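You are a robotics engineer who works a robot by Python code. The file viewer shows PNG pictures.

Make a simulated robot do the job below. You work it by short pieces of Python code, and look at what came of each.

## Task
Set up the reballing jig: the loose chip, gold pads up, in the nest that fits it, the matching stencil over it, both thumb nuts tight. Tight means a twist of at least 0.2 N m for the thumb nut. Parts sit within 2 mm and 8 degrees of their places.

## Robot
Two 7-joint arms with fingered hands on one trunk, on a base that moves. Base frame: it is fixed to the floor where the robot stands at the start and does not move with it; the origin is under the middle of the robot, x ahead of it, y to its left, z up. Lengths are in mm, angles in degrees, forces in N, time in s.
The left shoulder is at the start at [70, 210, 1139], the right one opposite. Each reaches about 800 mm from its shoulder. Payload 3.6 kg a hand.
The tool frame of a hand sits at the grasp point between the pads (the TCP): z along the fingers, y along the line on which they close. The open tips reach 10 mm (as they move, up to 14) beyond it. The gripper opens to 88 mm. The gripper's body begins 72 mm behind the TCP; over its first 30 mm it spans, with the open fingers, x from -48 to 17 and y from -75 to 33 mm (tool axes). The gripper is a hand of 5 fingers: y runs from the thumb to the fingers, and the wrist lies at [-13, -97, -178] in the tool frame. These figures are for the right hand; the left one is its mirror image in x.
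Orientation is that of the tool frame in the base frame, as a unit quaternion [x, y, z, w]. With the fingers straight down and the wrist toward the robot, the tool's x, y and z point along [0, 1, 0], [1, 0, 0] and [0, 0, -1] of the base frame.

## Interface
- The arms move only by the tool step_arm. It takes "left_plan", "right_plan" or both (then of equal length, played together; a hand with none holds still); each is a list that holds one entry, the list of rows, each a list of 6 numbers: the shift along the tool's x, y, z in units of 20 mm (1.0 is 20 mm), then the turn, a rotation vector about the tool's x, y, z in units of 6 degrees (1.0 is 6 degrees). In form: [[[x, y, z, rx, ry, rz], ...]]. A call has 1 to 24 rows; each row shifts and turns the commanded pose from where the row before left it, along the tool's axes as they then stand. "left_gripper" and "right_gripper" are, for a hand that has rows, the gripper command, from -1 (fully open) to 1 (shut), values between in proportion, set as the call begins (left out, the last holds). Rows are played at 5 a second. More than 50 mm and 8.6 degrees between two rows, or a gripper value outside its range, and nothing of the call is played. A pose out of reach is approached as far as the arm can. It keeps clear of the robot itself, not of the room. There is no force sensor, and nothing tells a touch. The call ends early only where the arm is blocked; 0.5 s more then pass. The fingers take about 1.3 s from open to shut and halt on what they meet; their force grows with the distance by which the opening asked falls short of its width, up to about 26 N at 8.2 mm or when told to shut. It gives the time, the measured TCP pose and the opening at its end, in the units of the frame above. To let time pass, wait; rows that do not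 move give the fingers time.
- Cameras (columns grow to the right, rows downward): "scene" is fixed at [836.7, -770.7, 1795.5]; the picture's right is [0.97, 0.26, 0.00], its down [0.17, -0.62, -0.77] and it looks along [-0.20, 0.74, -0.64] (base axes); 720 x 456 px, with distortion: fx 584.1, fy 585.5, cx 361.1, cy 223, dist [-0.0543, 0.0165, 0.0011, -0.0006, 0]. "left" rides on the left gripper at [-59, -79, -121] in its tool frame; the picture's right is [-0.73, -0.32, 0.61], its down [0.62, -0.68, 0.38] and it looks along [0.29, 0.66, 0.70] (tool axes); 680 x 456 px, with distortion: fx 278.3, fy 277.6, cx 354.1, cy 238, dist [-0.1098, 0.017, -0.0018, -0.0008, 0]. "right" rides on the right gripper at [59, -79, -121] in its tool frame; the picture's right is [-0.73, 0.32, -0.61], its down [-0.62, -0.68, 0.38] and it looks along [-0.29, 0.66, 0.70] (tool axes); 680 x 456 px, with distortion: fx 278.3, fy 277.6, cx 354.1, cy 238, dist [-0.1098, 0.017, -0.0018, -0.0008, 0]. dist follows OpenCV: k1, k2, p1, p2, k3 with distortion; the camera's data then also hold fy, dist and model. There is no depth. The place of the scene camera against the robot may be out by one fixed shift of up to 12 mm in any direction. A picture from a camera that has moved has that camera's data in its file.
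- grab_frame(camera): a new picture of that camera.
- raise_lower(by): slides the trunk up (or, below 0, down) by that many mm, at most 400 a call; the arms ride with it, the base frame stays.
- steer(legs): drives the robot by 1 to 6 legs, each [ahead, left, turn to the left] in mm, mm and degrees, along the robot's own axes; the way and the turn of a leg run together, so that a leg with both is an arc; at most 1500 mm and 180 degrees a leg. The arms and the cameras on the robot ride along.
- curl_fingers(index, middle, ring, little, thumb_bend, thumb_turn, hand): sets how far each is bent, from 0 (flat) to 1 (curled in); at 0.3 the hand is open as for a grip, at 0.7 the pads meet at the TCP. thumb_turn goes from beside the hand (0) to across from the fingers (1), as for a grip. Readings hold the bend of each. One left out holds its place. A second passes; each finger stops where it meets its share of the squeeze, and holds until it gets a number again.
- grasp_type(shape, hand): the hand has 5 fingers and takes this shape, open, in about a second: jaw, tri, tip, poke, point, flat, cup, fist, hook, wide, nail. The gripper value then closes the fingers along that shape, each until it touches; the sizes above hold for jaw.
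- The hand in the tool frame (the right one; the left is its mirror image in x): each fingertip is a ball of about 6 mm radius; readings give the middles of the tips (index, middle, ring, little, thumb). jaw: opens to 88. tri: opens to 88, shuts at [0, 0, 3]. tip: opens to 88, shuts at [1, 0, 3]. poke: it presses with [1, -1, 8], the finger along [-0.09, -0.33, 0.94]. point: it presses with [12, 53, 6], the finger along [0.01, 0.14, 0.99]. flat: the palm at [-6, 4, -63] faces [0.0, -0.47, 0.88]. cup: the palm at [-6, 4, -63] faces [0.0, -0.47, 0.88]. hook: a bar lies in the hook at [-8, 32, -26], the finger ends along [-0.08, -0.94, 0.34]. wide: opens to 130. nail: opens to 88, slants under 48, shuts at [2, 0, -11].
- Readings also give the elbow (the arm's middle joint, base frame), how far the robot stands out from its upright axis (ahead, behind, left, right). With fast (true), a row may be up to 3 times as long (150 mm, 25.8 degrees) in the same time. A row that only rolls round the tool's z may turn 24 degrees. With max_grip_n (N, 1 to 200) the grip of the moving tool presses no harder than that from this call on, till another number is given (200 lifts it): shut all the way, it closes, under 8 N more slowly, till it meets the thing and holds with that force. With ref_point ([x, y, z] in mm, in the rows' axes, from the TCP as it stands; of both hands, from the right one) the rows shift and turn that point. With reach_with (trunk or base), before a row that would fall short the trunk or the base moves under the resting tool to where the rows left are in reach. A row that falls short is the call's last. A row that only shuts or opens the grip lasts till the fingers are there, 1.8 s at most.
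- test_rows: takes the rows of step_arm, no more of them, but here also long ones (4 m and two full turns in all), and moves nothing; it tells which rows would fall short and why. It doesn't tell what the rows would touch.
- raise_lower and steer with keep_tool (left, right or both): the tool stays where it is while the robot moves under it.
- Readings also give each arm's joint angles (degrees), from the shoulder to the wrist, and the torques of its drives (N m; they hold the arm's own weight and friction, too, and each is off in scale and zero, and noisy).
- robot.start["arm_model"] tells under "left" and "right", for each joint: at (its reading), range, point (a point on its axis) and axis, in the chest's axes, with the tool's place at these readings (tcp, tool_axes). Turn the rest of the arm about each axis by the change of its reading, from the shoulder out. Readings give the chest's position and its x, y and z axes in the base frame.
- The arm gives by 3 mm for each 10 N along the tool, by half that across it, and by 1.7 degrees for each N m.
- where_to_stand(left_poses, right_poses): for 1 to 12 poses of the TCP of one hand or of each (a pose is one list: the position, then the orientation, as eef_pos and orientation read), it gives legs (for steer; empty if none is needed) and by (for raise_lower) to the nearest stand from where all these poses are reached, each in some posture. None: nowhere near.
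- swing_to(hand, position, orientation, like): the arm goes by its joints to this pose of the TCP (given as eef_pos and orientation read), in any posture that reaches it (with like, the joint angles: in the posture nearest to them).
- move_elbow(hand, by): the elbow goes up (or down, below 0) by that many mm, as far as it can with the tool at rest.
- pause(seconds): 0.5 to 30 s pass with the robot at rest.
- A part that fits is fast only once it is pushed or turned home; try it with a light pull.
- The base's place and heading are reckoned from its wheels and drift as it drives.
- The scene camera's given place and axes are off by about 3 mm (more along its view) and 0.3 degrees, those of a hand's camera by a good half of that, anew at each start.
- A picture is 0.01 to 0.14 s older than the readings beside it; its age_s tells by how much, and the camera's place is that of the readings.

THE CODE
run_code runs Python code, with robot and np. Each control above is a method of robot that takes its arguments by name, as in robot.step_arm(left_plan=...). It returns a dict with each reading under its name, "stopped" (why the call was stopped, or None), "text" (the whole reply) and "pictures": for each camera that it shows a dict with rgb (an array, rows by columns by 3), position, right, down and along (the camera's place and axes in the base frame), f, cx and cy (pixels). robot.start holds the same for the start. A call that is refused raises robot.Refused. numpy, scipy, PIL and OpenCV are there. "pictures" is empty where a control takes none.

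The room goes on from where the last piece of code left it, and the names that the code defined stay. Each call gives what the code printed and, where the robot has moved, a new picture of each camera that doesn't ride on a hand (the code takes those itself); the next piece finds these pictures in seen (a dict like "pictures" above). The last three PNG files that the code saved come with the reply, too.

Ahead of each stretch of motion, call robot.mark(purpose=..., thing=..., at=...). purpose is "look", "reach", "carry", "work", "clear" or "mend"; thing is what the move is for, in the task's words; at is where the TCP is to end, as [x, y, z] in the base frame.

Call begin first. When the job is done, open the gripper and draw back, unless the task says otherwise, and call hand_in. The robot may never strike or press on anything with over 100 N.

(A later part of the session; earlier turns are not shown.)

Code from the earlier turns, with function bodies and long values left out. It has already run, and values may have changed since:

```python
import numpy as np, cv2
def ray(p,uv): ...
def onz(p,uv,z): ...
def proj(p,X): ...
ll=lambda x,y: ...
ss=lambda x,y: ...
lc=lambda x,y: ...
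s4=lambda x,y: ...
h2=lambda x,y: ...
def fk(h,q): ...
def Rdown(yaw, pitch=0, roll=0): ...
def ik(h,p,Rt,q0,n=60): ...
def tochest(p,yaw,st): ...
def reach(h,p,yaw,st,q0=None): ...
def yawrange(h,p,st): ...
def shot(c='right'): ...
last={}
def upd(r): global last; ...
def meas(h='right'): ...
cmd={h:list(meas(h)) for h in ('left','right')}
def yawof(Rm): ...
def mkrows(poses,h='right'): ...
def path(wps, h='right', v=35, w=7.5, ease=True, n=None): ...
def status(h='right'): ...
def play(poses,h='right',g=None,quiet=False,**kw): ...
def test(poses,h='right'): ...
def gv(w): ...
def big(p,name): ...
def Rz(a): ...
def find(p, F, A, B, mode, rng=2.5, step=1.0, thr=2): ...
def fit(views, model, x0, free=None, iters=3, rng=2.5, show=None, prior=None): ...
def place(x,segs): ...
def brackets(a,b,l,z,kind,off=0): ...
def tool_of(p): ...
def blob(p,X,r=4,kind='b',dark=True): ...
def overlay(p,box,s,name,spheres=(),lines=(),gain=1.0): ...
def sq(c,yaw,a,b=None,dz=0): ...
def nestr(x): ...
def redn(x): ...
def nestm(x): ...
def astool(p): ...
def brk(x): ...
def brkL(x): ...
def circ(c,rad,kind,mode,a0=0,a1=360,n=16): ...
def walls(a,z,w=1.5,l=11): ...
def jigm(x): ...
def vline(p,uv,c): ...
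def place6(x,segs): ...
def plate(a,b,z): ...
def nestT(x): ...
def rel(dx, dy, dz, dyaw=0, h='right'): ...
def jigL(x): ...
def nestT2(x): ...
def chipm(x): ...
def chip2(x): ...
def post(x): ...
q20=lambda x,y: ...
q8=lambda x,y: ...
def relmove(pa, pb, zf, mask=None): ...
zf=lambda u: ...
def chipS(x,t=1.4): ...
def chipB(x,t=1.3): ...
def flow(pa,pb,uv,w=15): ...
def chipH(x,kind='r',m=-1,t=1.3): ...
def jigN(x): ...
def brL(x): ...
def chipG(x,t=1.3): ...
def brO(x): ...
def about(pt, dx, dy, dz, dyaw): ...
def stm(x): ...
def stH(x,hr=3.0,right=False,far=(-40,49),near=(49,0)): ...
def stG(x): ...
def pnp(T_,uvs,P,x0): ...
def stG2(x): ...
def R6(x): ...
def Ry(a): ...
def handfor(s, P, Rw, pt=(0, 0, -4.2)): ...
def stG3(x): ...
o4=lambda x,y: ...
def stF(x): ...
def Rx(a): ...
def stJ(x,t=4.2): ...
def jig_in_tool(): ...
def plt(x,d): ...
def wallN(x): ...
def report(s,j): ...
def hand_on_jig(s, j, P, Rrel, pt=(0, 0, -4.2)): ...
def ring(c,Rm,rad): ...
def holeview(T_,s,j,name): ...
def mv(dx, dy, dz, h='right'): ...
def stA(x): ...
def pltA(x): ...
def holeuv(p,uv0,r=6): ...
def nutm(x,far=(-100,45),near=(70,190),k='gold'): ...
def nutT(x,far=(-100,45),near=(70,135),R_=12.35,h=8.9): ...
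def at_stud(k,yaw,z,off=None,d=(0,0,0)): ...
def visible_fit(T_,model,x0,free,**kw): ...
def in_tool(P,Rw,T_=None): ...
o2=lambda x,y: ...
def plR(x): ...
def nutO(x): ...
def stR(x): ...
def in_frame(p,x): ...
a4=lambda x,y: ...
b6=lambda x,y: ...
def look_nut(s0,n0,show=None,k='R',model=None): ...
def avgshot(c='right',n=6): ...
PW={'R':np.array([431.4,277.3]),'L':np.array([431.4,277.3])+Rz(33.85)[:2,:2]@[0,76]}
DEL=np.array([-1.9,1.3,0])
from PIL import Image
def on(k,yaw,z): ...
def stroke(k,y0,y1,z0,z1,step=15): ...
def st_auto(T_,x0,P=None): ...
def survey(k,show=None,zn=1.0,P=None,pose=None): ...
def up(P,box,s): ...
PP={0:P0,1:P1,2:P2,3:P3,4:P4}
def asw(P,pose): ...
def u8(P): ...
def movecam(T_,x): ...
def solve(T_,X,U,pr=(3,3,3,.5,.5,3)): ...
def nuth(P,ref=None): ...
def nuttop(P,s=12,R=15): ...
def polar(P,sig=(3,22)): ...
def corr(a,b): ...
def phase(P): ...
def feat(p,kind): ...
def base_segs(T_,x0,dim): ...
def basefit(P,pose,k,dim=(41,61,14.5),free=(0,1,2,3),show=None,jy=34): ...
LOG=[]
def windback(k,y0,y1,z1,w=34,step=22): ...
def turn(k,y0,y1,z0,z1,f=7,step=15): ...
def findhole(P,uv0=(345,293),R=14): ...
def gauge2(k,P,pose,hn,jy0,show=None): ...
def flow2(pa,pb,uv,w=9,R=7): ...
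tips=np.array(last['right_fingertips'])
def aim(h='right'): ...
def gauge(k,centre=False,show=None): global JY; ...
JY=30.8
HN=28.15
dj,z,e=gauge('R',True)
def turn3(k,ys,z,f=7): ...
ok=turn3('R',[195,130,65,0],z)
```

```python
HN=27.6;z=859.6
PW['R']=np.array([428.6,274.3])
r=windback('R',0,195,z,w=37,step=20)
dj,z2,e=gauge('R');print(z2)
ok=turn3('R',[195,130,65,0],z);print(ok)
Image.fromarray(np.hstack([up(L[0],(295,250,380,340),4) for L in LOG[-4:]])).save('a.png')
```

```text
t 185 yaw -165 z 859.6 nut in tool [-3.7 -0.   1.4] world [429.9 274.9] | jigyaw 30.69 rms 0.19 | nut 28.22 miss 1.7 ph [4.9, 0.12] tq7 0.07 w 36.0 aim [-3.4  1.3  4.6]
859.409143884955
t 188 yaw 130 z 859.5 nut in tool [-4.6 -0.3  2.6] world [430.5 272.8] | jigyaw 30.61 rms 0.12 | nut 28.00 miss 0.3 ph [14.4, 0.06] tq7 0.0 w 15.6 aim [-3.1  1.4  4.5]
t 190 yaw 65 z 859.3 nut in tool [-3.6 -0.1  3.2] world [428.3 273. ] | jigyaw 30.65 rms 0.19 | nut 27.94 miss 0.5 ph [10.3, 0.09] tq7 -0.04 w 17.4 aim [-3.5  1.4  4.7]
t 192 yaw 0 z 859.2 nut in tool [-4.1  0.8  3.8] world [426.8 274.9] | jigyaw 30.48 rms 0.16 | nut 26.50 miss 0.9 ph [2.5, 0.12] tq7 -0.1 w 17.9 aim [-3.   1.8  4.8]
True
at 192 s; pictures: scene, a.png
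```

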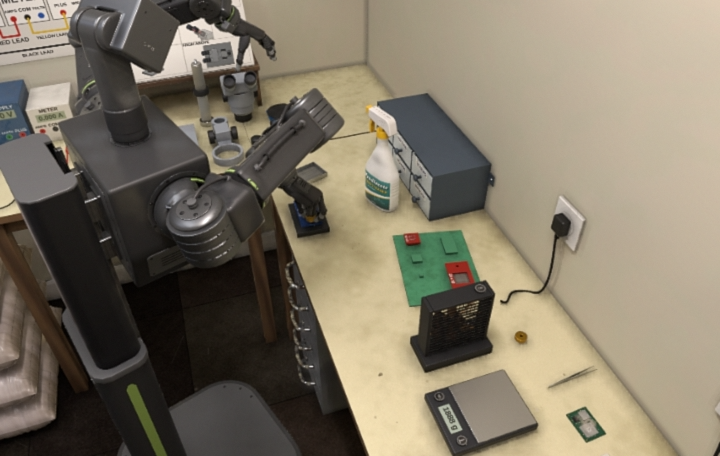

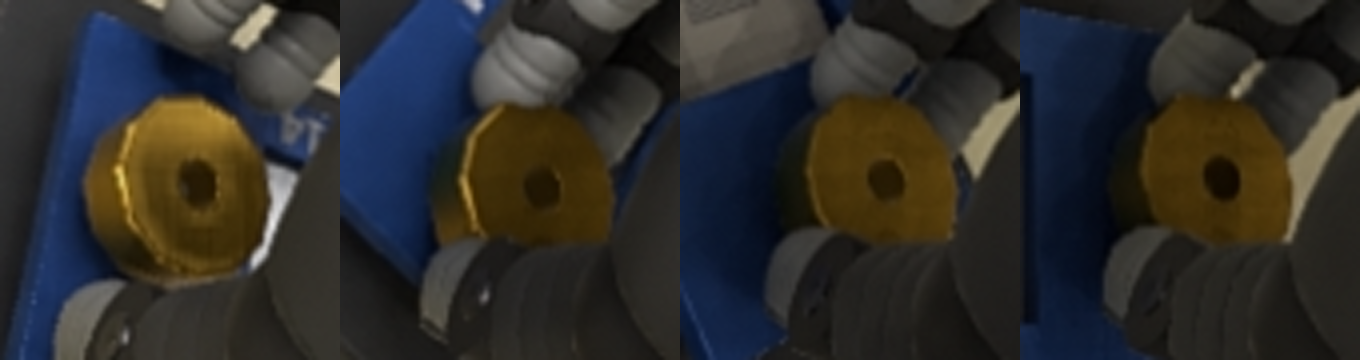

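```python
HN=27.2;z=859.3
r=windback('R',0,195,z,w=37,step=20)
dj,z2,e=gauge('R');print(z2)
ok=turn3('R',[195,130,65,0],z);print(ok)
Image.fromarray(np.hstack([up(L[0],(295,250,380,340),4) for L in LOG[-4:]])).save('a.png')
```

```text
t 196 yaw -165 z 859.3 nut in tool [-4.   0.9  1.2] world [430.4 274.1] | jigyaw 30.85 rms 0.14 | nut 27.68 miss 1.8 ph [-14.1, 0.16] tq7 -0.06 w 38.1 aim [-3.6  1.4  4.7]
858.8886766458457
t 199 yaw 130 z 859.2 nut in tool [-5.1  0.6  2.9] world [430.  271.9] | jigyaw 30.74 rms 0.15 | nut 27.82 miss 0.2 ph [11.2, 0.08] tq7 0.1 w 18.5 aim [-3.7  1.2  4.8]
code83:6: RuntimeWarning: divide by zero encountered in divide
  d=np.hypot(xx-uv[0],yy-uv[1]);bg=np.median(W[(d>r)&(d<r+2)]);fg=np.median(W[d<2.5]);w=np.clip((bg-W)/(bg-fg),0,1);w=np.clip((w-.2)/.6,0,1)*(d<=r)
code83:6: RuntimeWarning: invalid value encountered in divide
  d=np.hypot(xx-uv[0],yy-uv[1]);bg=np.median(W[(d>r)&(d<r+2)]);fg=np.median(W[d<2.5]);w=np.clip((bg-W)/(bg-fg),0,1);w=np.clip((w-.2)/.6,0,1)*(d<=r)
Traceback (most recent call last):
  File "code120", line 17, in gauge
    print('t %.0f yaw %.0f z %.1f nut in tool'%(last['time'],yw,p[2]),c.round(1),'world',wd[:2].round(1),'| jigyaw %.2f rms %.2f | nut %.2f miss %.1f'%(jy,e,h,d.min()),'ph',[float(v) for v in phase(P)],'tq7',last['right_joint torques'][6],'w',last['right_gripper_width'],'aim',(aim()-p).round(1))
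                                                                                                                                                                                                ~~~~~^^^
  File "code114", line 19, in phase
    I=nuttop(P);F=(I[...,0]-I[...,2])/(I.sum(2)+30);th=np.radians(np.arange(-140,20,1.));rr=np.arange(10.5,14,.05)
  File "code113", line 3, in nuttop
    T_=astool(P);uv,_=holeuv(P,(345,292.5));c=onz(T_,uv,1.8)
                      ~~~~~~^^^^^^^^^^^^^^^
  File "code83", line 5, in holeuv
    x0_,y0_=int(round(uv[0])),int(round(uv[1]));W=F[y0_-r-3:y0_+r+4,x0_-r-3:x0_+r+4];yy,xx=np.mgrid[y0_-r-3:y0_+r+4,x0_-r-3:x0_+r+4]
                ~~~~~^^^^^^^
ValueError: cannot convert float NaN to integer
at 201 s; pictures: scene
```

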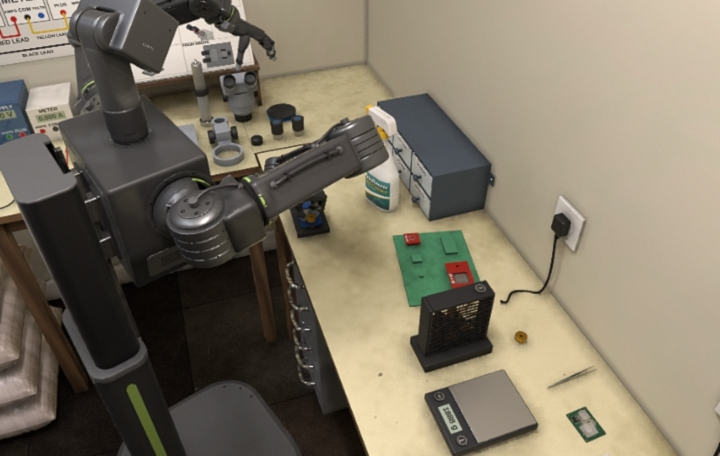

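```python
def nuttop(P,s=12,R=15):
    T_=astool(P);uv=findhole(P);c=onz(T_,uv,1.8)
    g=np.arange(-R,R,1/s);XX,YY=np.meshgrid(g,g);X=np.c_[c[0]-YY.ravel(),c[1]-XX.ravel(),np.full(XX.size,c[2])]
    U=proj(T_,X).astype('f4').reshape(len(g),len(g),2)
    return cv2.remap(P['rgb'].astype('f4'),U[...,0],U[...,1],cv2.INTER_CUBIC)
status();gauge('R');print(last['right_fingertips'],last['right_bend'])
Image.fromarray(np.hstack([up(L[0],(295,240,390,345),5) for L in LOG[-3:]])).save('a.png')
Image.fromarray(up(LOG[-1][0],(0,0,680,456),2)).save('b.png')
```

```text
t 200.6 stop None pos [421.4 277.5 866. ] cmd [427.8 275.1 859. ] yaw 64.9 roterr [-0.04  0.36 -0.07] w 15.8 tips [7.2, 9.4, 3.7] [2.5, -16.0, 2.3]
t 201 yaw 65 z 859.0 nut in tool [-3.7 -4.8  1.2] world [432.5 270.9] | jigyaw 30.47 rms 0.19 | nut 27.80 miss 0.7 ph [-2.1, 0.11] tq7 -0.11 w 15.8 aim [-4.   1.4  5.3]
[[7.2, 9.4, 3.7], [-7.6, 15.0, 5.3], [-21.2, -3.7, -54.9], [-31.1, -5.3, -58.8], [2.5, -16.0, 2.3]] [0.69, 0.61, 1.0, 1.0, 0.6, 1.0]
at 201 s; pictures: scene, a.png, b.png
```

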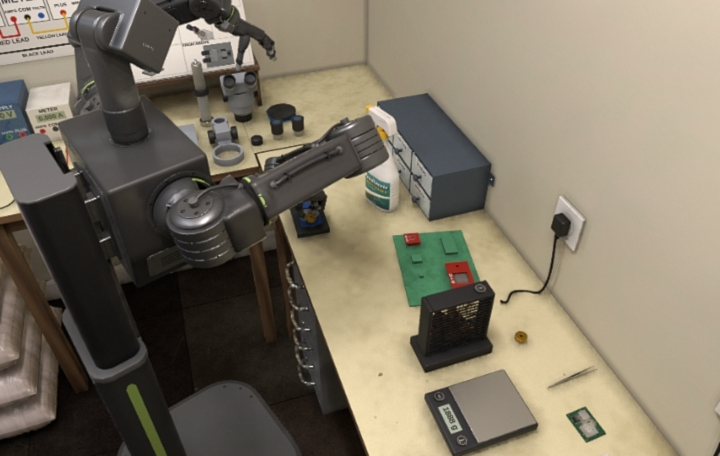

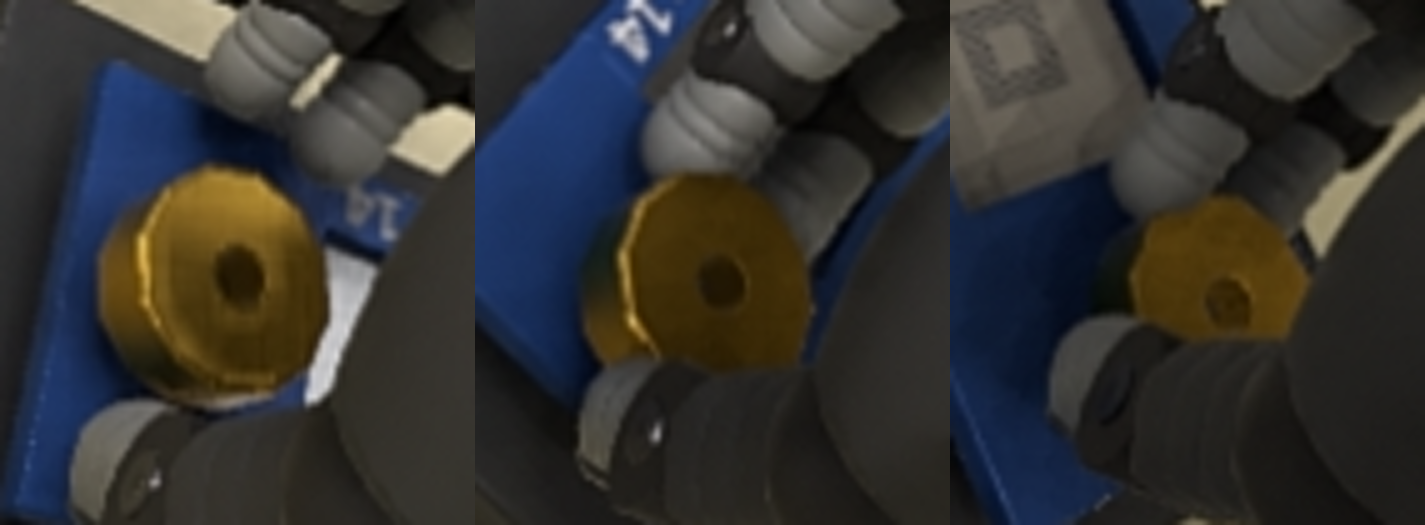

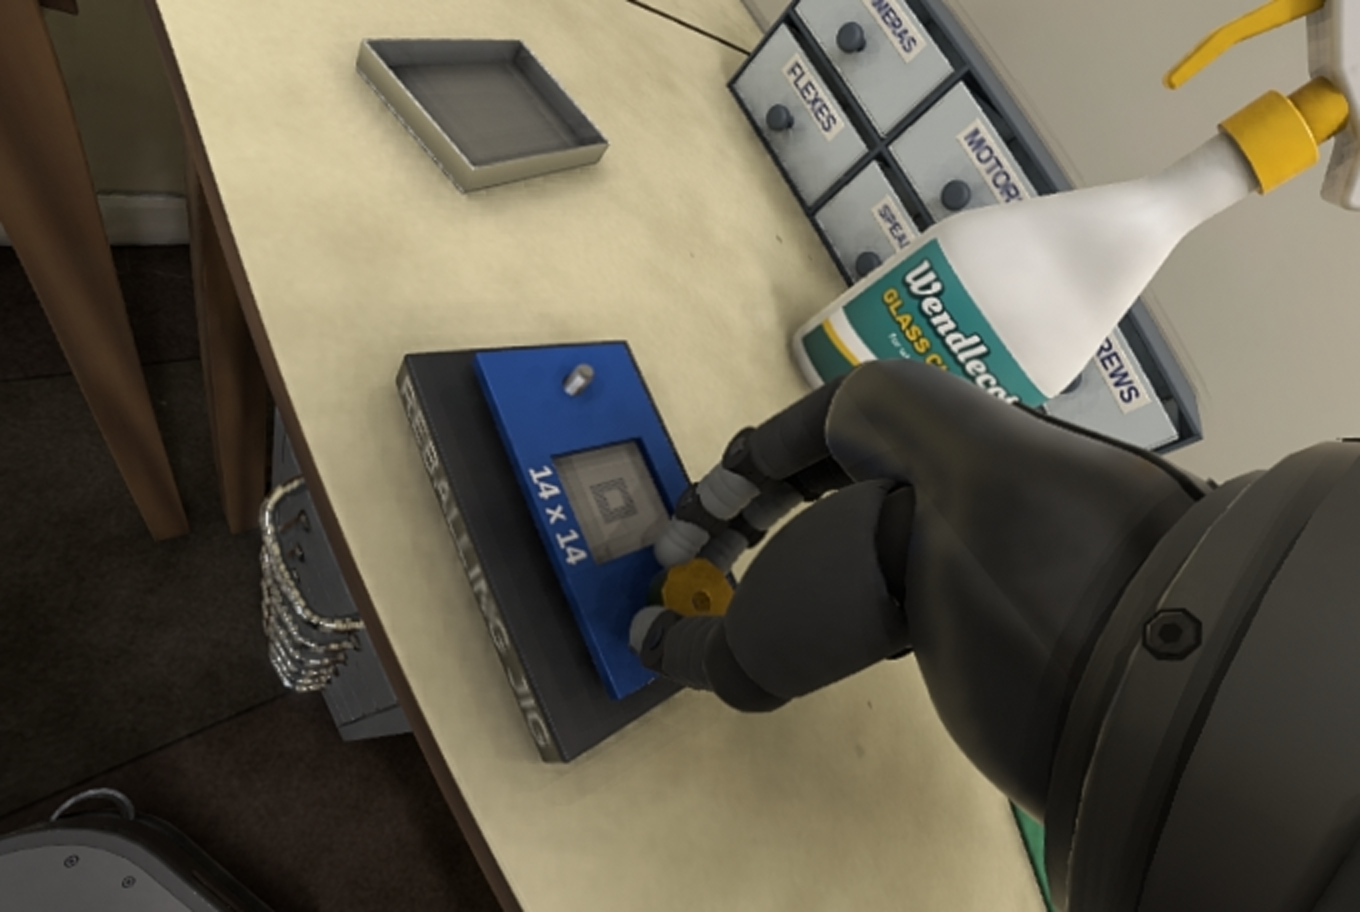

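```python
PW['R']=np.array([429.4,273.8])
r=windback('R',65,150,858.6,w=38,step=20)
HN=27.3
dj,z2,e=gauge('R');print(z2);status()
def gon(x,idx=range(12),R=12.6):
    a=np.radians(x[3]+30*np.arange(13));V=np.c_[x[0]+R*np.cos(a),x[1]+R*np.sin(a),np.full(13,x[2])]
    return [(V[i]+.15*(V[i+1]-V[i]),V[i]+.85*(V[i+1]-V[i])) for i in idx]
def phase2(P,show=None):
    # 12-gon phase of the nut in the upright tool frame, from the far outline of its top
    I=nuttop(P);F=(I[...,0]-I[...,2])/(I.sum(2)+30);th=np.radians(np.arange(-150,-10,1.));rr=np.arange(10.5,14.3,.05)
    pr=cv2.remap(F.astype('f4'),(180+12*rr[:,None]*np.cos(th)).astype('f4'),(180+12*rr[:,None]*np.sin(th)).astype('f4'),cv2.INTER_CUBIC)
    r=rr[np.argmin(np.gradient(cv2.GaussianBlur(pr,(0,0),1.5),axis=0),0)];return th,r
Image.fromarray(np.hstack([up(LOG[-1][0],(295,240,390,345),7),cv2.resize(np.clip(nuttop(LOG[-1][0])*1.5,0,255).astype('u1'),(735,735))])).save('a.png')
```

```text
t 204 yaw 150 z 858.6 nut in tool [-4.9  0.1  3.9] world [431.7 272.6] | jigyaw 30.35 rms 0.07 | nut 27.70 miss 0.3 ph [5.3, 0.16] tq7 0.08 w 39.0 aim [-3.7  1.3  5.4]
860.9306023192512
t 203.7 stop None pos [424.7 273.5 864. ] cmd [428.5 273.  858.6] yaw 150.0 roterr [0.04 0.16 0.  ] w 39.0 tips [7.1, 25.0, 3.1] [0.0, -27.0, 1.9]
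at 204 s; pictures: scene, a.png
```

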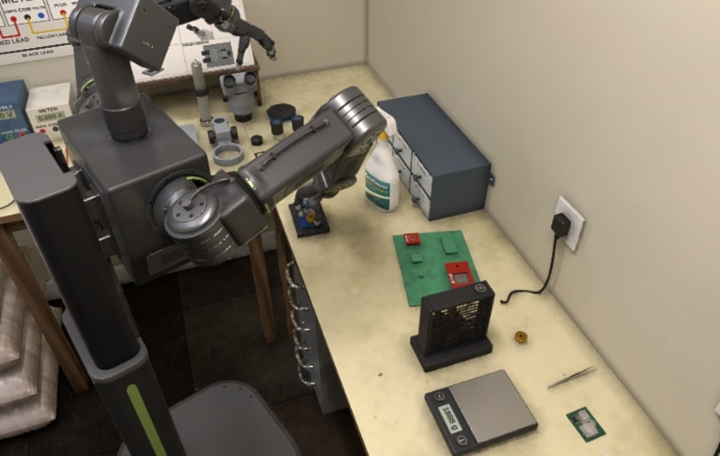

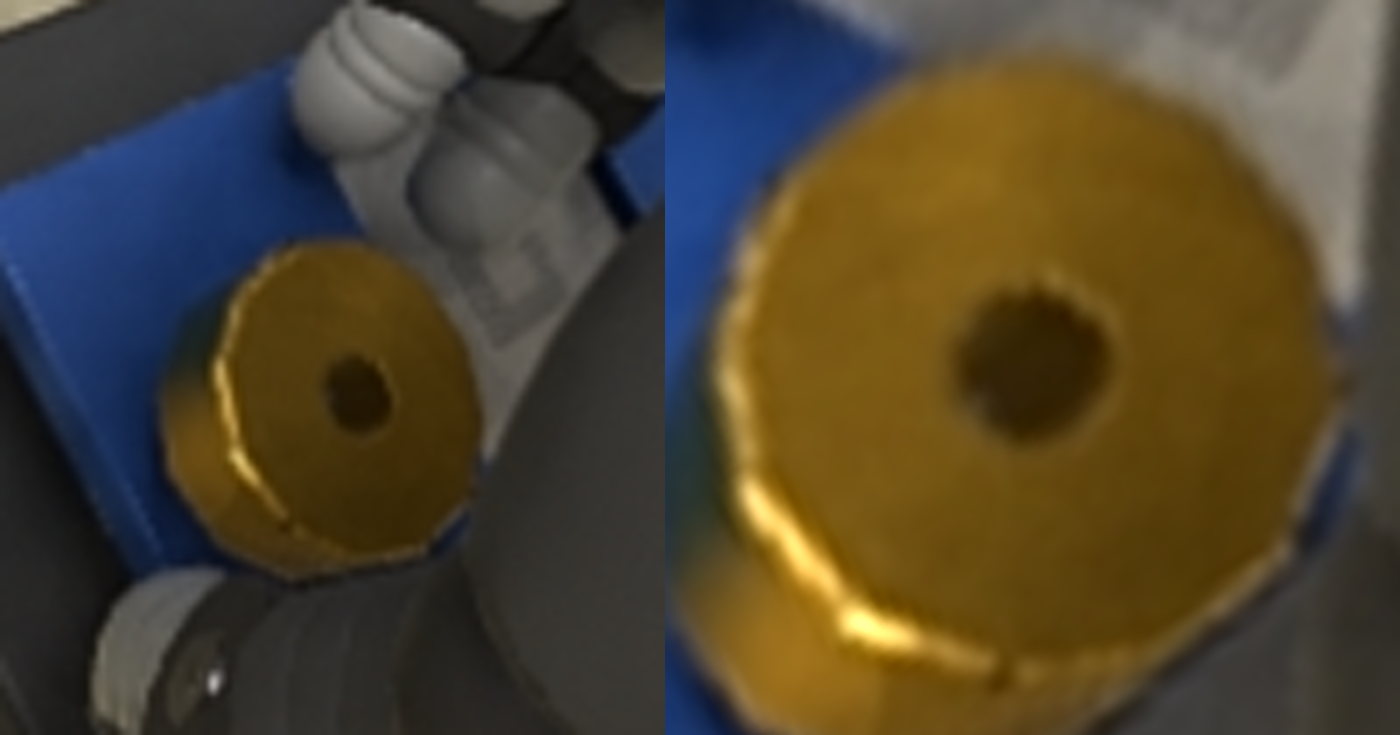

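```python
def rays(Ls):
    A=np.zeros((3,3));b=np.zeros(3);RR=[]
    for L in Ls:
        P=L[0];p,Rm=tool_of(P);Wv=asw(P,(p,Rm));o,d=ray(Wv,findhole(P));d=d/np.linalg.norm(d);M=np.eye(3)-np.outer(d,d);A+=M;b+=M@o;RR.append((o,M))
    X=np.linalg.solve(A,b);return X,[(M@(X-o)).round(1) for o,M in RR]
for sl in (slice(-4,None),slice(-8,None),slice(-12,-4)):
    X,res=rays(LOG[sl]);print(X.round(2),np.round([np.linalg.norm(r_) for r_ in res],1))
print(aim())
T_=astool(LOG[-1][0]);uv=findhole(LOG[-1][0]);c=onz(T_,uv,2)
print(fit([T_],nutO,np.r_[c,0,0,0],[0,1,2],iters=4))
for i in (0,2,4,6):
    T2=astool(PP[i]);print(i,fit([T2],nutO,np.r_[onz(T2,findhole(PP[i]),1),0,0,0],[0,1,2],iters=4))
```

```text
[427.04 275.59 866.46] [1.1 1.  0.8 0.4]
[426.82 276.33 865.87] [0.2 1.6 0.7 0.7 0.7 1.  1.5 0.2]
[426.63 276.19 866.71] [0.3 0.3 0.4 1.4 0.7 1.3 1.1 1.2]
[424.84 274.33 863.96]
(array([-3.  , -1.01,  1.17,  0.  ,  0.  ,  0.  ]), 0.18328058957662316, 30)
0 (array([-1.79, -0.11,  0.75,  0.  ,  0.  ,  0.  ]), 0.16999400769509637, 30)
2 (array([-2.05,  0.15,  1.35,  0.  ,  0.  ,  0.  ]), 0.22595653759228176, 30)
4 (array([-0.43, -0.31,  1.39,  0.  ,  0.  ,  0.  ]), 0.20027609343955421, 30)
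6 (array([-2.46,  0.87,  2.1 ,  0.  ,  0.  ,  0.  ]), 0.21303608863083948, 30)
at 204 s; pictures: scene
```

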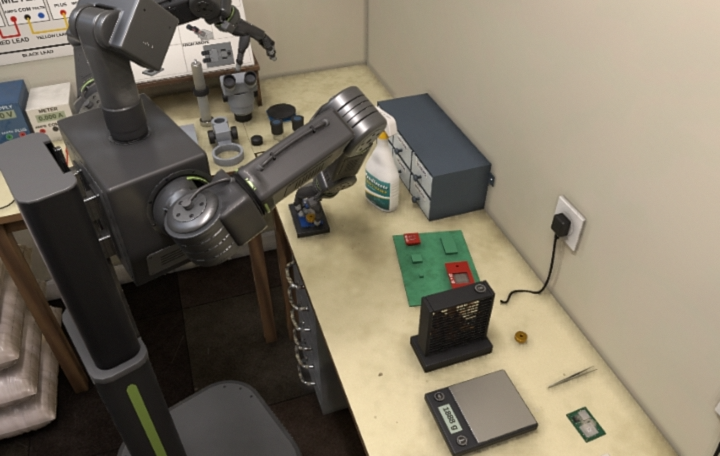

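```python
PW['R']=np.array([430.7,274.4]);NO=np.array([-.4,-.2,0]);z=857.7
play([on('R',150,z)],quiet=True)
gauge('R')
play([on('R',150,z)],g=1,max_grip_n=200,quiet=True)
gauge('R');print(last['right_fingertips'],last['right_joint torques'])
play(stroke('R',150,130,z,z,5),quiet=True)
gauge('R');print(last['right_fingertips'],last['right_joint torques']);status()
def strip(Ls,f='a.png'):
    Image.fromarray(np.vstack([np.hstack([cv2.resize(np.clip(up(L[0],(295,245,390,340),5)*1.3,0,255).astype('u1'),(450,450)) for L in Ls]),np.hstack([cv2.resize(np.clip(nuttop(L[0])*1.5,0,255).astype('u1'),(450,450)) for L in Ls])])).save(f)
strip(LOG[-3:])
```

```text
t 204 yaw 150 z 857.7 nut in tool [-5.1  2.4  4.5] world [432.5 271.9] | jigyaw 30.42 rms 0.07 | nut 27.62 miss 0.2 ph [3.9, 0.13] tq7 0.01 w 39.0 aim [-4.   1.1  5.3]
t 206 yaw 150 z 857.7 nut in tool [-5.4  1.8  4.8] world [433.  272.3] | jigyaw 30.40 rms 0.07 | nut 27.48 miss 0.5 ph [4.9, 0.16] tq7 -0.03 w 18.2 aim [-4.   1.3  5.4]
[[6.2, 12.0, 3.2], [-8.1, 11.9, 3.3], [-21.3, -6.1, -49.2], [-30.1, -6.9, -53.8], [1.4, -17.7, 2.0]] [14.6, 2.13, 4.87, -1.58, 0.07, -0.09, -0.03]
t 208 yaw 130 z 857.7 nut in tool [-4.5 -0.8  4.1] world [433.6 273.9] | jigyaw 30.19 rms 0.13 | nut 27.74 miss 0.1 ph [12.6, 0.12] tq7 -0.06 w 14.8 aim [-3.8  1.4  5.2]
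[[5.0, 11.0, 2.9], [-10.5, 12.1, 2.9], [-20.5, -4.4, -55.5], [-30.7, -5.1, -58.7], [-3.8, -17.2, 2.0]] [15.9, 3.76, 4.51, -3.95, -0.28, -1.27, -0.06]
t 207.7 stop None pos [423.8 273.3 863.2] cmd [430.3 274.6 857.7] yaw 130.2 roterr [-0.04  0.11  0.24] w 14.8 tips [5.0, 11.0, 2.9] [-3.8, -17.2, 2.0]
at 208 s; pictures: scene, a.png
```

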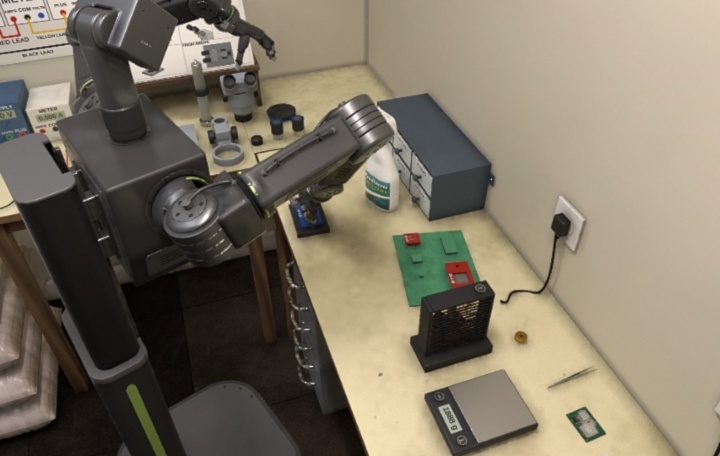

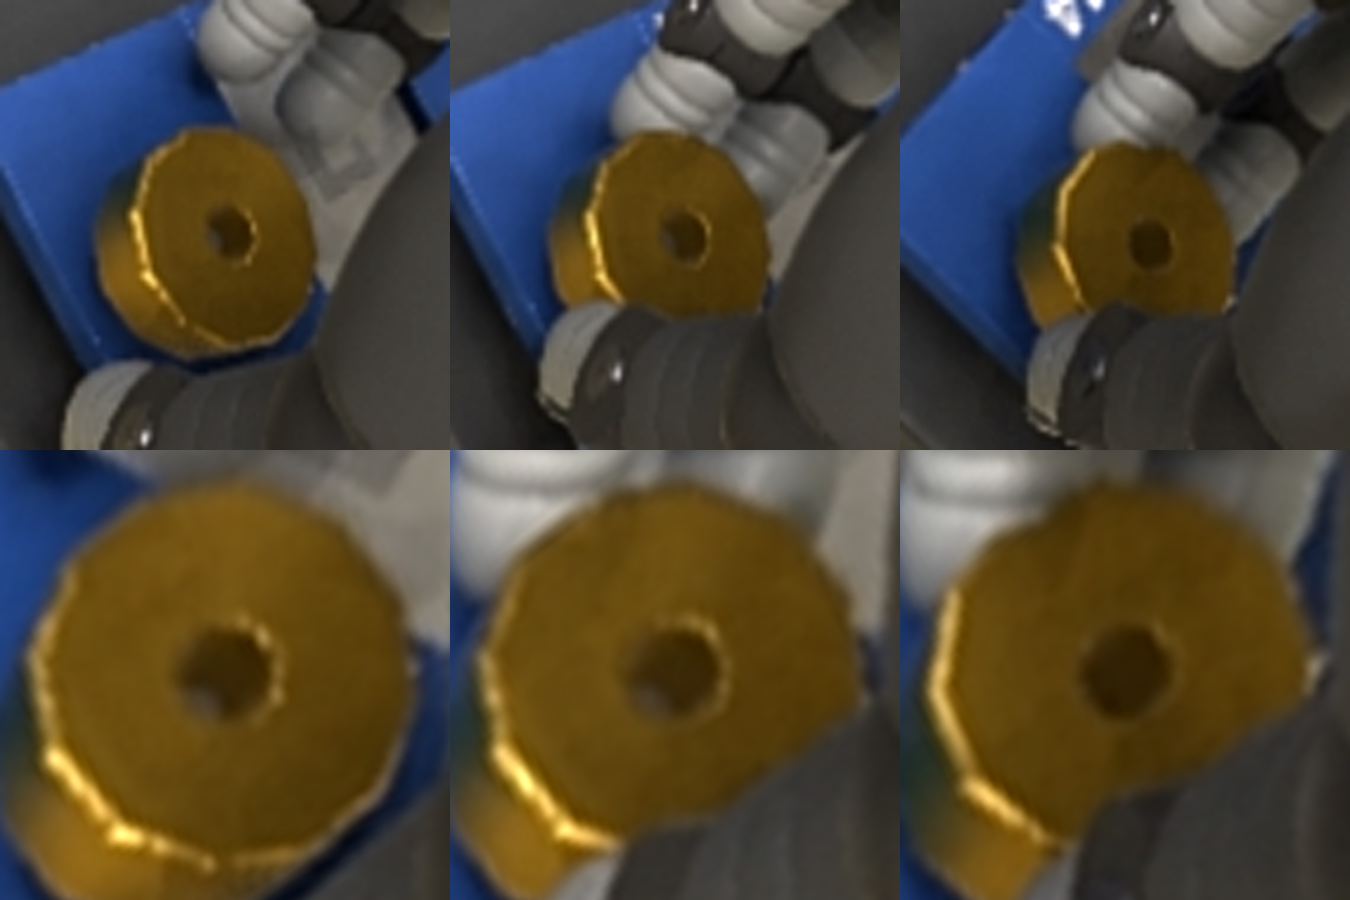

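```python
def phase3(P,a0=112,a1=212,plot=None):
    I=nuttop(P);F=I[...,0]+I[...,1];th=np.arange(a0,a1,1.);t=np.radians(th);rr=np.arange(10.8,13.4,.05)
    pr=cv2.remap(F.astype('f4'),(180+12*rr[:,None]*np.cos(t)).astype('f4'),(180+12*rr[:,None]*np.sin(t)).astype('f4'),cv2.INTER_CUBIC)
    w=np.clip(pr-np.median(pr[:10],0),0,None)**3;r=(w*rr[:,None]).sum(0)/(w.sum(0)+1e-6);wt=np.clip(w.max(0)**(1/3)/40,0,1);best=[]
    for ph in np.arange(0,30,.5):
        m=12/np.cos(np.radians((th-ph)%30-15));A=np.c_[np.ones_like(t),np.cos(t),np.sin(t)]*wt[:,None];y=(r-m)*wt
        best.append(np.sqrt(np.mean((y-A@np.linalg.lstsq(A,y,rcond=None)[0])**2)))
    best=np.array(best);return float(best.argmin()*.5),round(float(best.min()),3),round(float(best.max()),3)
for L in LOG[-16:]:
    yw=yawof(L[1][1])%360;ph=phase3(L[0]);print(round(yw),ph,'in jig %.1f'%((ph[0]-yw+L[3])%30))
```

```text
195 (19.0, 0.073, 0.22) in jig 7.5
195 (19.0, 0.074, 0.221) in jig 4.9
130 (20.5, 0.126, 0.276) in jig 11.1
65 (19.5, 0.054, 0.144) in jig 14.9
0 (18.5, 0.053, 0.147) in jig 19.5
195 (3.5, 0.115, 0.272) in jig 19.2
130 (1.5, 0.082, 0.24) in jig 22.1
65 (5.5, 0.094, 0.11) in jig 1.1
0 (26.5, 0.052, 0.07) in jig 27.0
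195 (13.5, 0.095, 0.231) in jig 29.4
130 (9.0, 0.084, 0.276) in jig 29.7
65 (17.0, 0.096, 0.147) in jig 12.5
150 (5.0, 0.092, 0.235) in jig 5.3
150 (5.0, 0.091, 0.269) in jig 5.4
150 (5.0, 0.083, 0.284) in jig 5.4
130 (26.0, 0.109, 0.273) in jig 16.2
at 208 s; pictures: none, as the robot has not moved
```

```python
def rep():
    L=LOG[-1];yw=yawof(L[1][1])%360;ph=phase3(L[0]);print('  phase',ph,'in jig %.1f'%((ph[0]-yw+L[3])%30),[last['right_fingertips'][i] for i in (0,1,4)],last['right_joint torques'],'off',(meas('right')[0]-aim()).round(1),'yawerr %.2f'%((yawof(meas('right')[1])-yw+180)%360-180))
play(stroke('R',130,110,z,z,5),quiet=True)
gauge('R');rep();strip(LOG[-3:])
```

```text
t 210 yaw 110 z 857.7 nut in tool [-1.5 -3.7 -0.1] world [434.9 276.8] | jigyaw 30.12 rms 0.08 | nut 25.12 miss 1.7 ph [9.8, 0.19] tq7 0.05 w 14.5 aim [-3.7  1.4  5.3]
  phase (13.5, 0.099, 0.244) in jig 23.6 [[5.8, 9.8, 2.0], [-10.5, 12.1, 2.9], [-6.0, -17.2, 2.1]] [14.5, 3.73, 5.75, -2.71, -0.42, -1.2, 0.05] off [-2.6 -1.4  0.9] yawerr 0.51
at 210 s; pictures: scene, a.png
```

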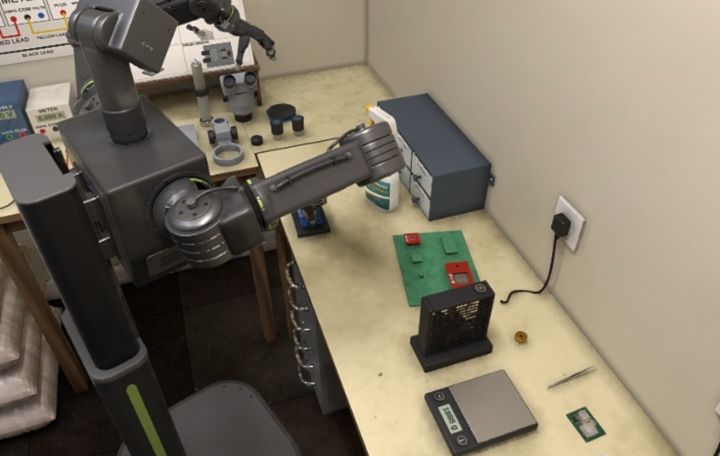

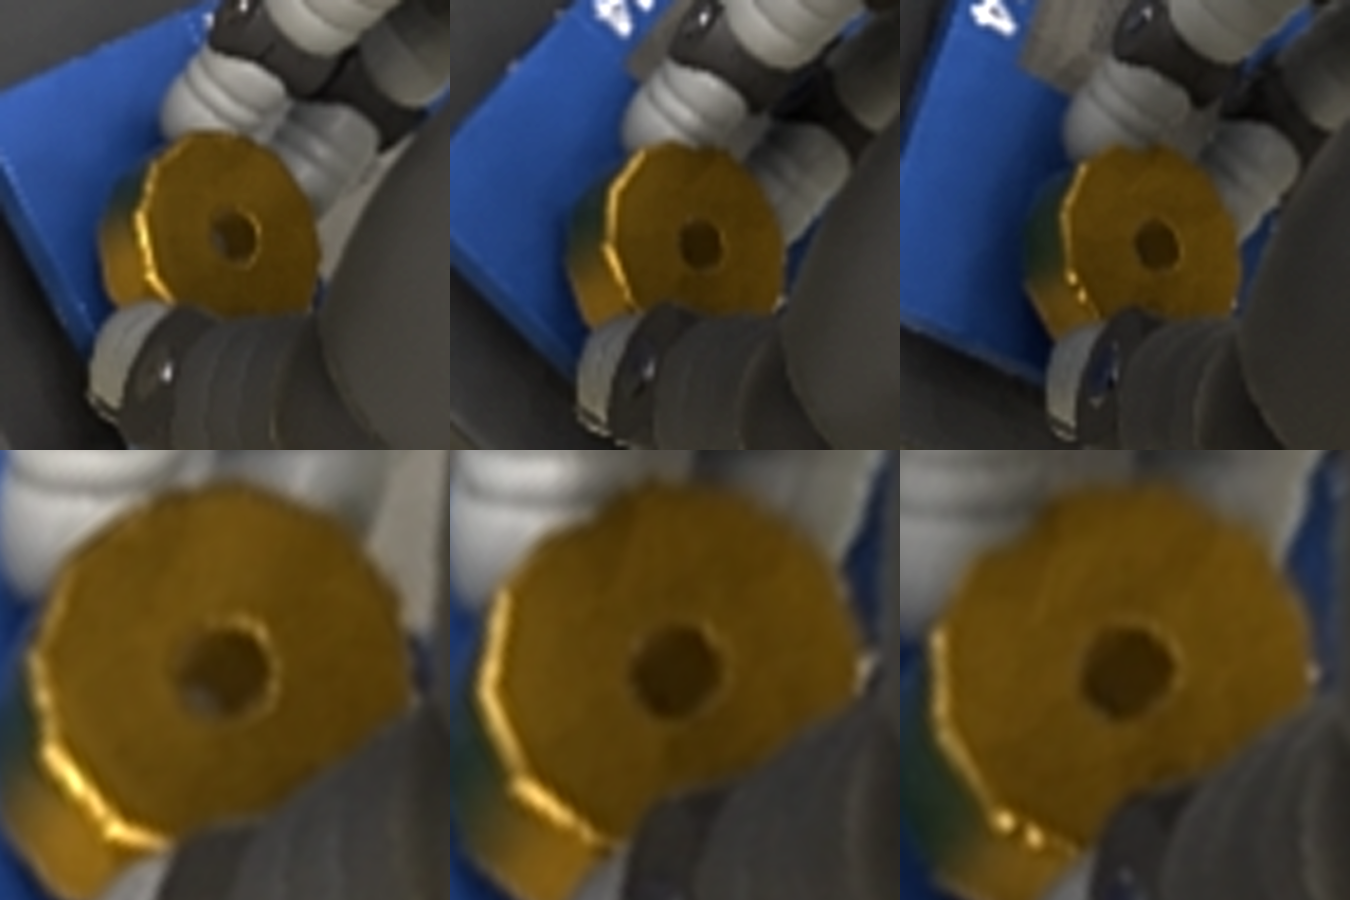

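```python
play(stroke('R',110,90,z,z,5),quiet=True)
gauge('R');rep();strip(LOG[-3:])
```

```text
t 212 yaw 90 z 857.7 nut in tool [-4.4  2.1  2.9] world [429.7 272.3] | jigyaw 30.44 rms 0.23 | nut 23.50 miss 1.6 ph [-6.3, 0.1] tq7 0.25 w 13.9 aim [-4.2  1.2  5.4]
  phase (1.5, 0.079, 0.196) in jig 1.9 [[7.3, 11.3, 2.6], [-6.2, 10.7, 3.5], [-1.4, -16.6, 2.8]] [11.8, -1.66, 6.99, 2.04, -0.17, 0.57, 0.25] off [1.9 0.9 1.1] yawerr 0.11
at 211 s; pictures: scene, a.png
```

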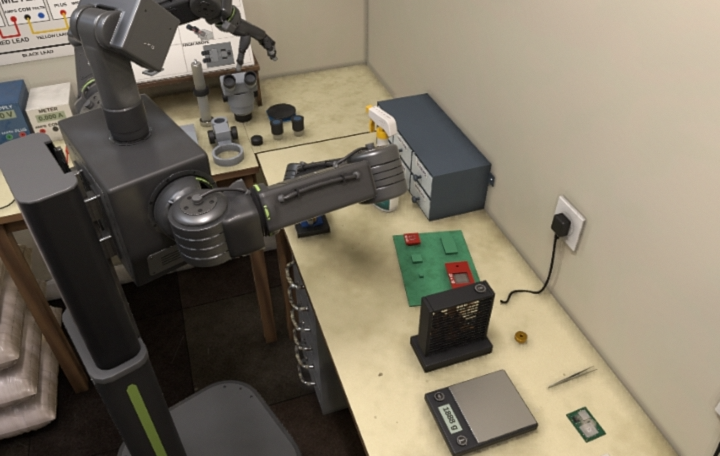

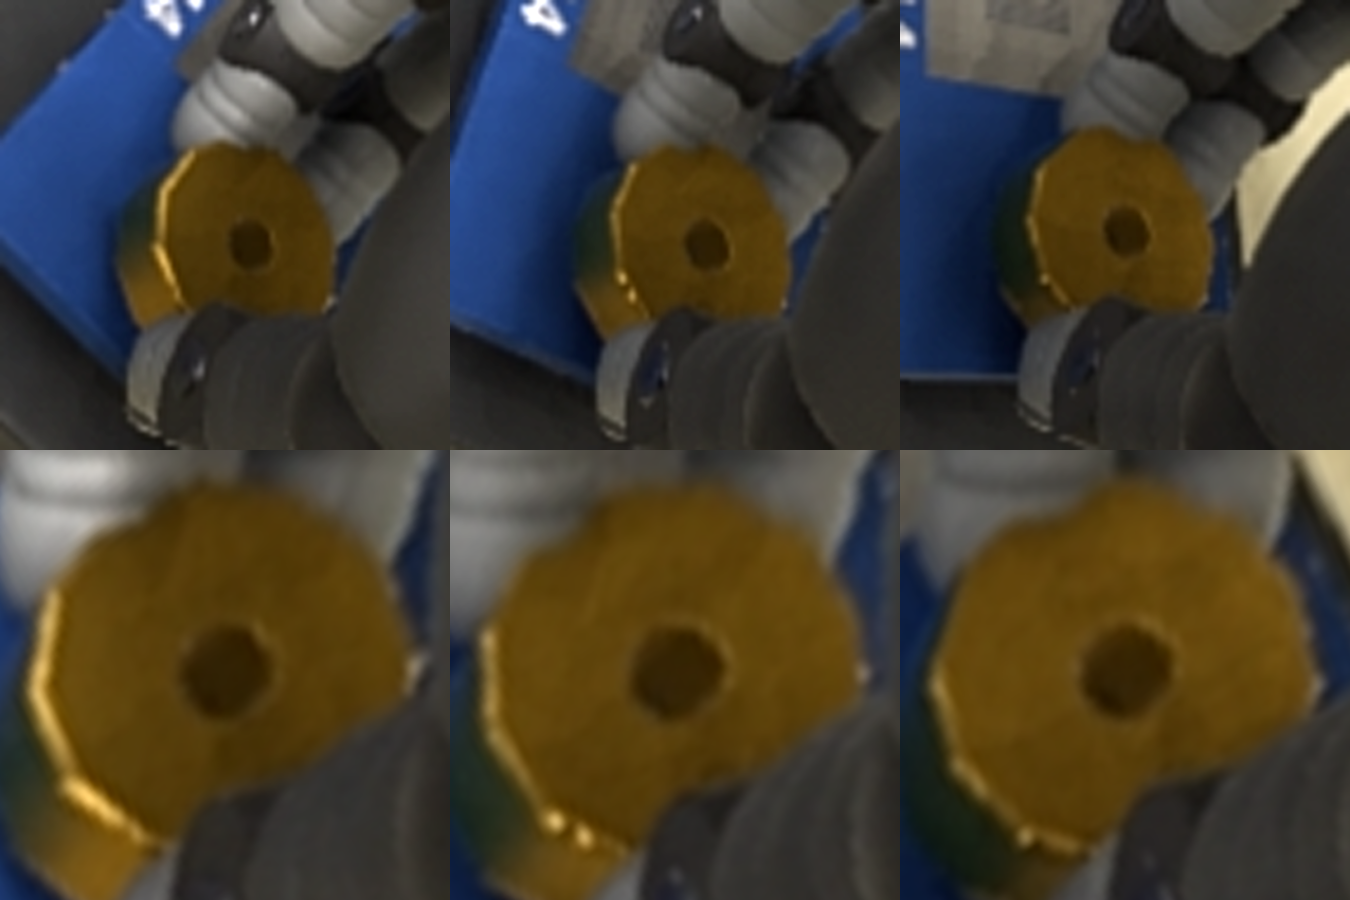

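```python
play(stroke('R',90,70,z,z,5),quiet=True)
dj,_,e=gauge('R');rep();strip(LOG[-3:])
```

```text
t 213 yaw 70 z 857.7 nut in tool [-35.7  31.7  53. ] world [390.5 253.5] | jigyaw 25.41 rms 0.26 | nut 20.00 miss 43.3 ph [13.1, 0.12] tq7 0.37 w 11.8 aim [-3.4  0.8  5.3]
  phase (15.5, 0.053, 0.19) in jig 0.9 [[4.7, 11.5, 3.1], [-6.4, 0.0, -1.4], [1.6, -14.3, 0.7]] [12.64, -3.22, 9.32, 1.11, -1.19, 1.12, 0.37] off [ 1.8 -2.6 -1. ] yawerr -0.04
at 213 s; pictures: scene, a.png
```

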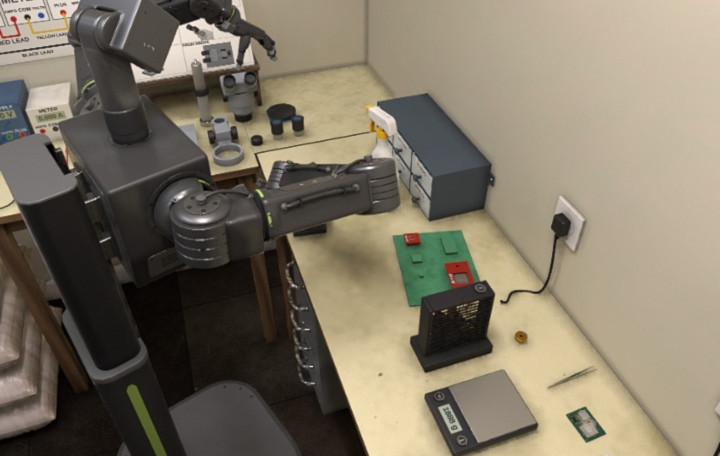

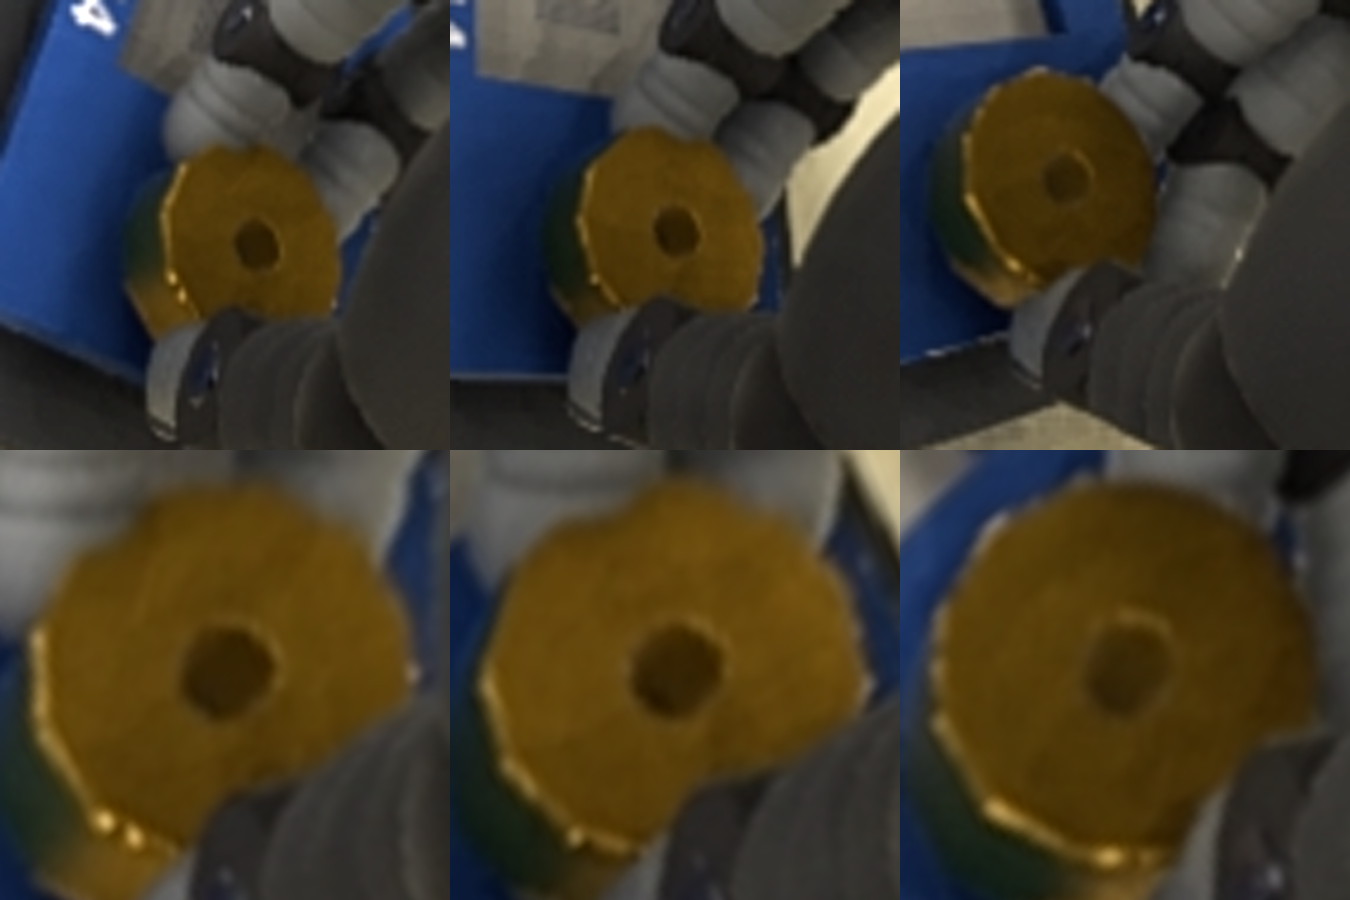

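```python
status();print(last['right_fingertips'],last['right_bend'])
Image.fromarray(np.vstack([up(L[0],(160,130,480,420),3) for L in LOG[-2:]])).save('a.png')
S1=robot.grab_frame(camera='left')['pictures']['left'];Image.fromarray(up(S1,(0,0,680,456),2)).save('b.png')
```

```text
t 213.4 stop None pos [429. 273. 862.] cmd [430.6 274.8 857.7] yaw 70.0 roterr [-0.13 -0.09 -0.04] w 11.8 tips [4.7, 11.5, 3.1] [1.6, -14.3, 0.7]
[[4.7, 11.5, 3.1], [-6.4, 0.0, -1.4], [-20.5, -4.4, -55.5], [-30.7, -5.1, -58.7], [1.6, -14.3, 0.7]] [0.66, 0.73, 1.0, 1.0, 0.6, 1.0]
at 213 s; pictures: a.png, b.png
```

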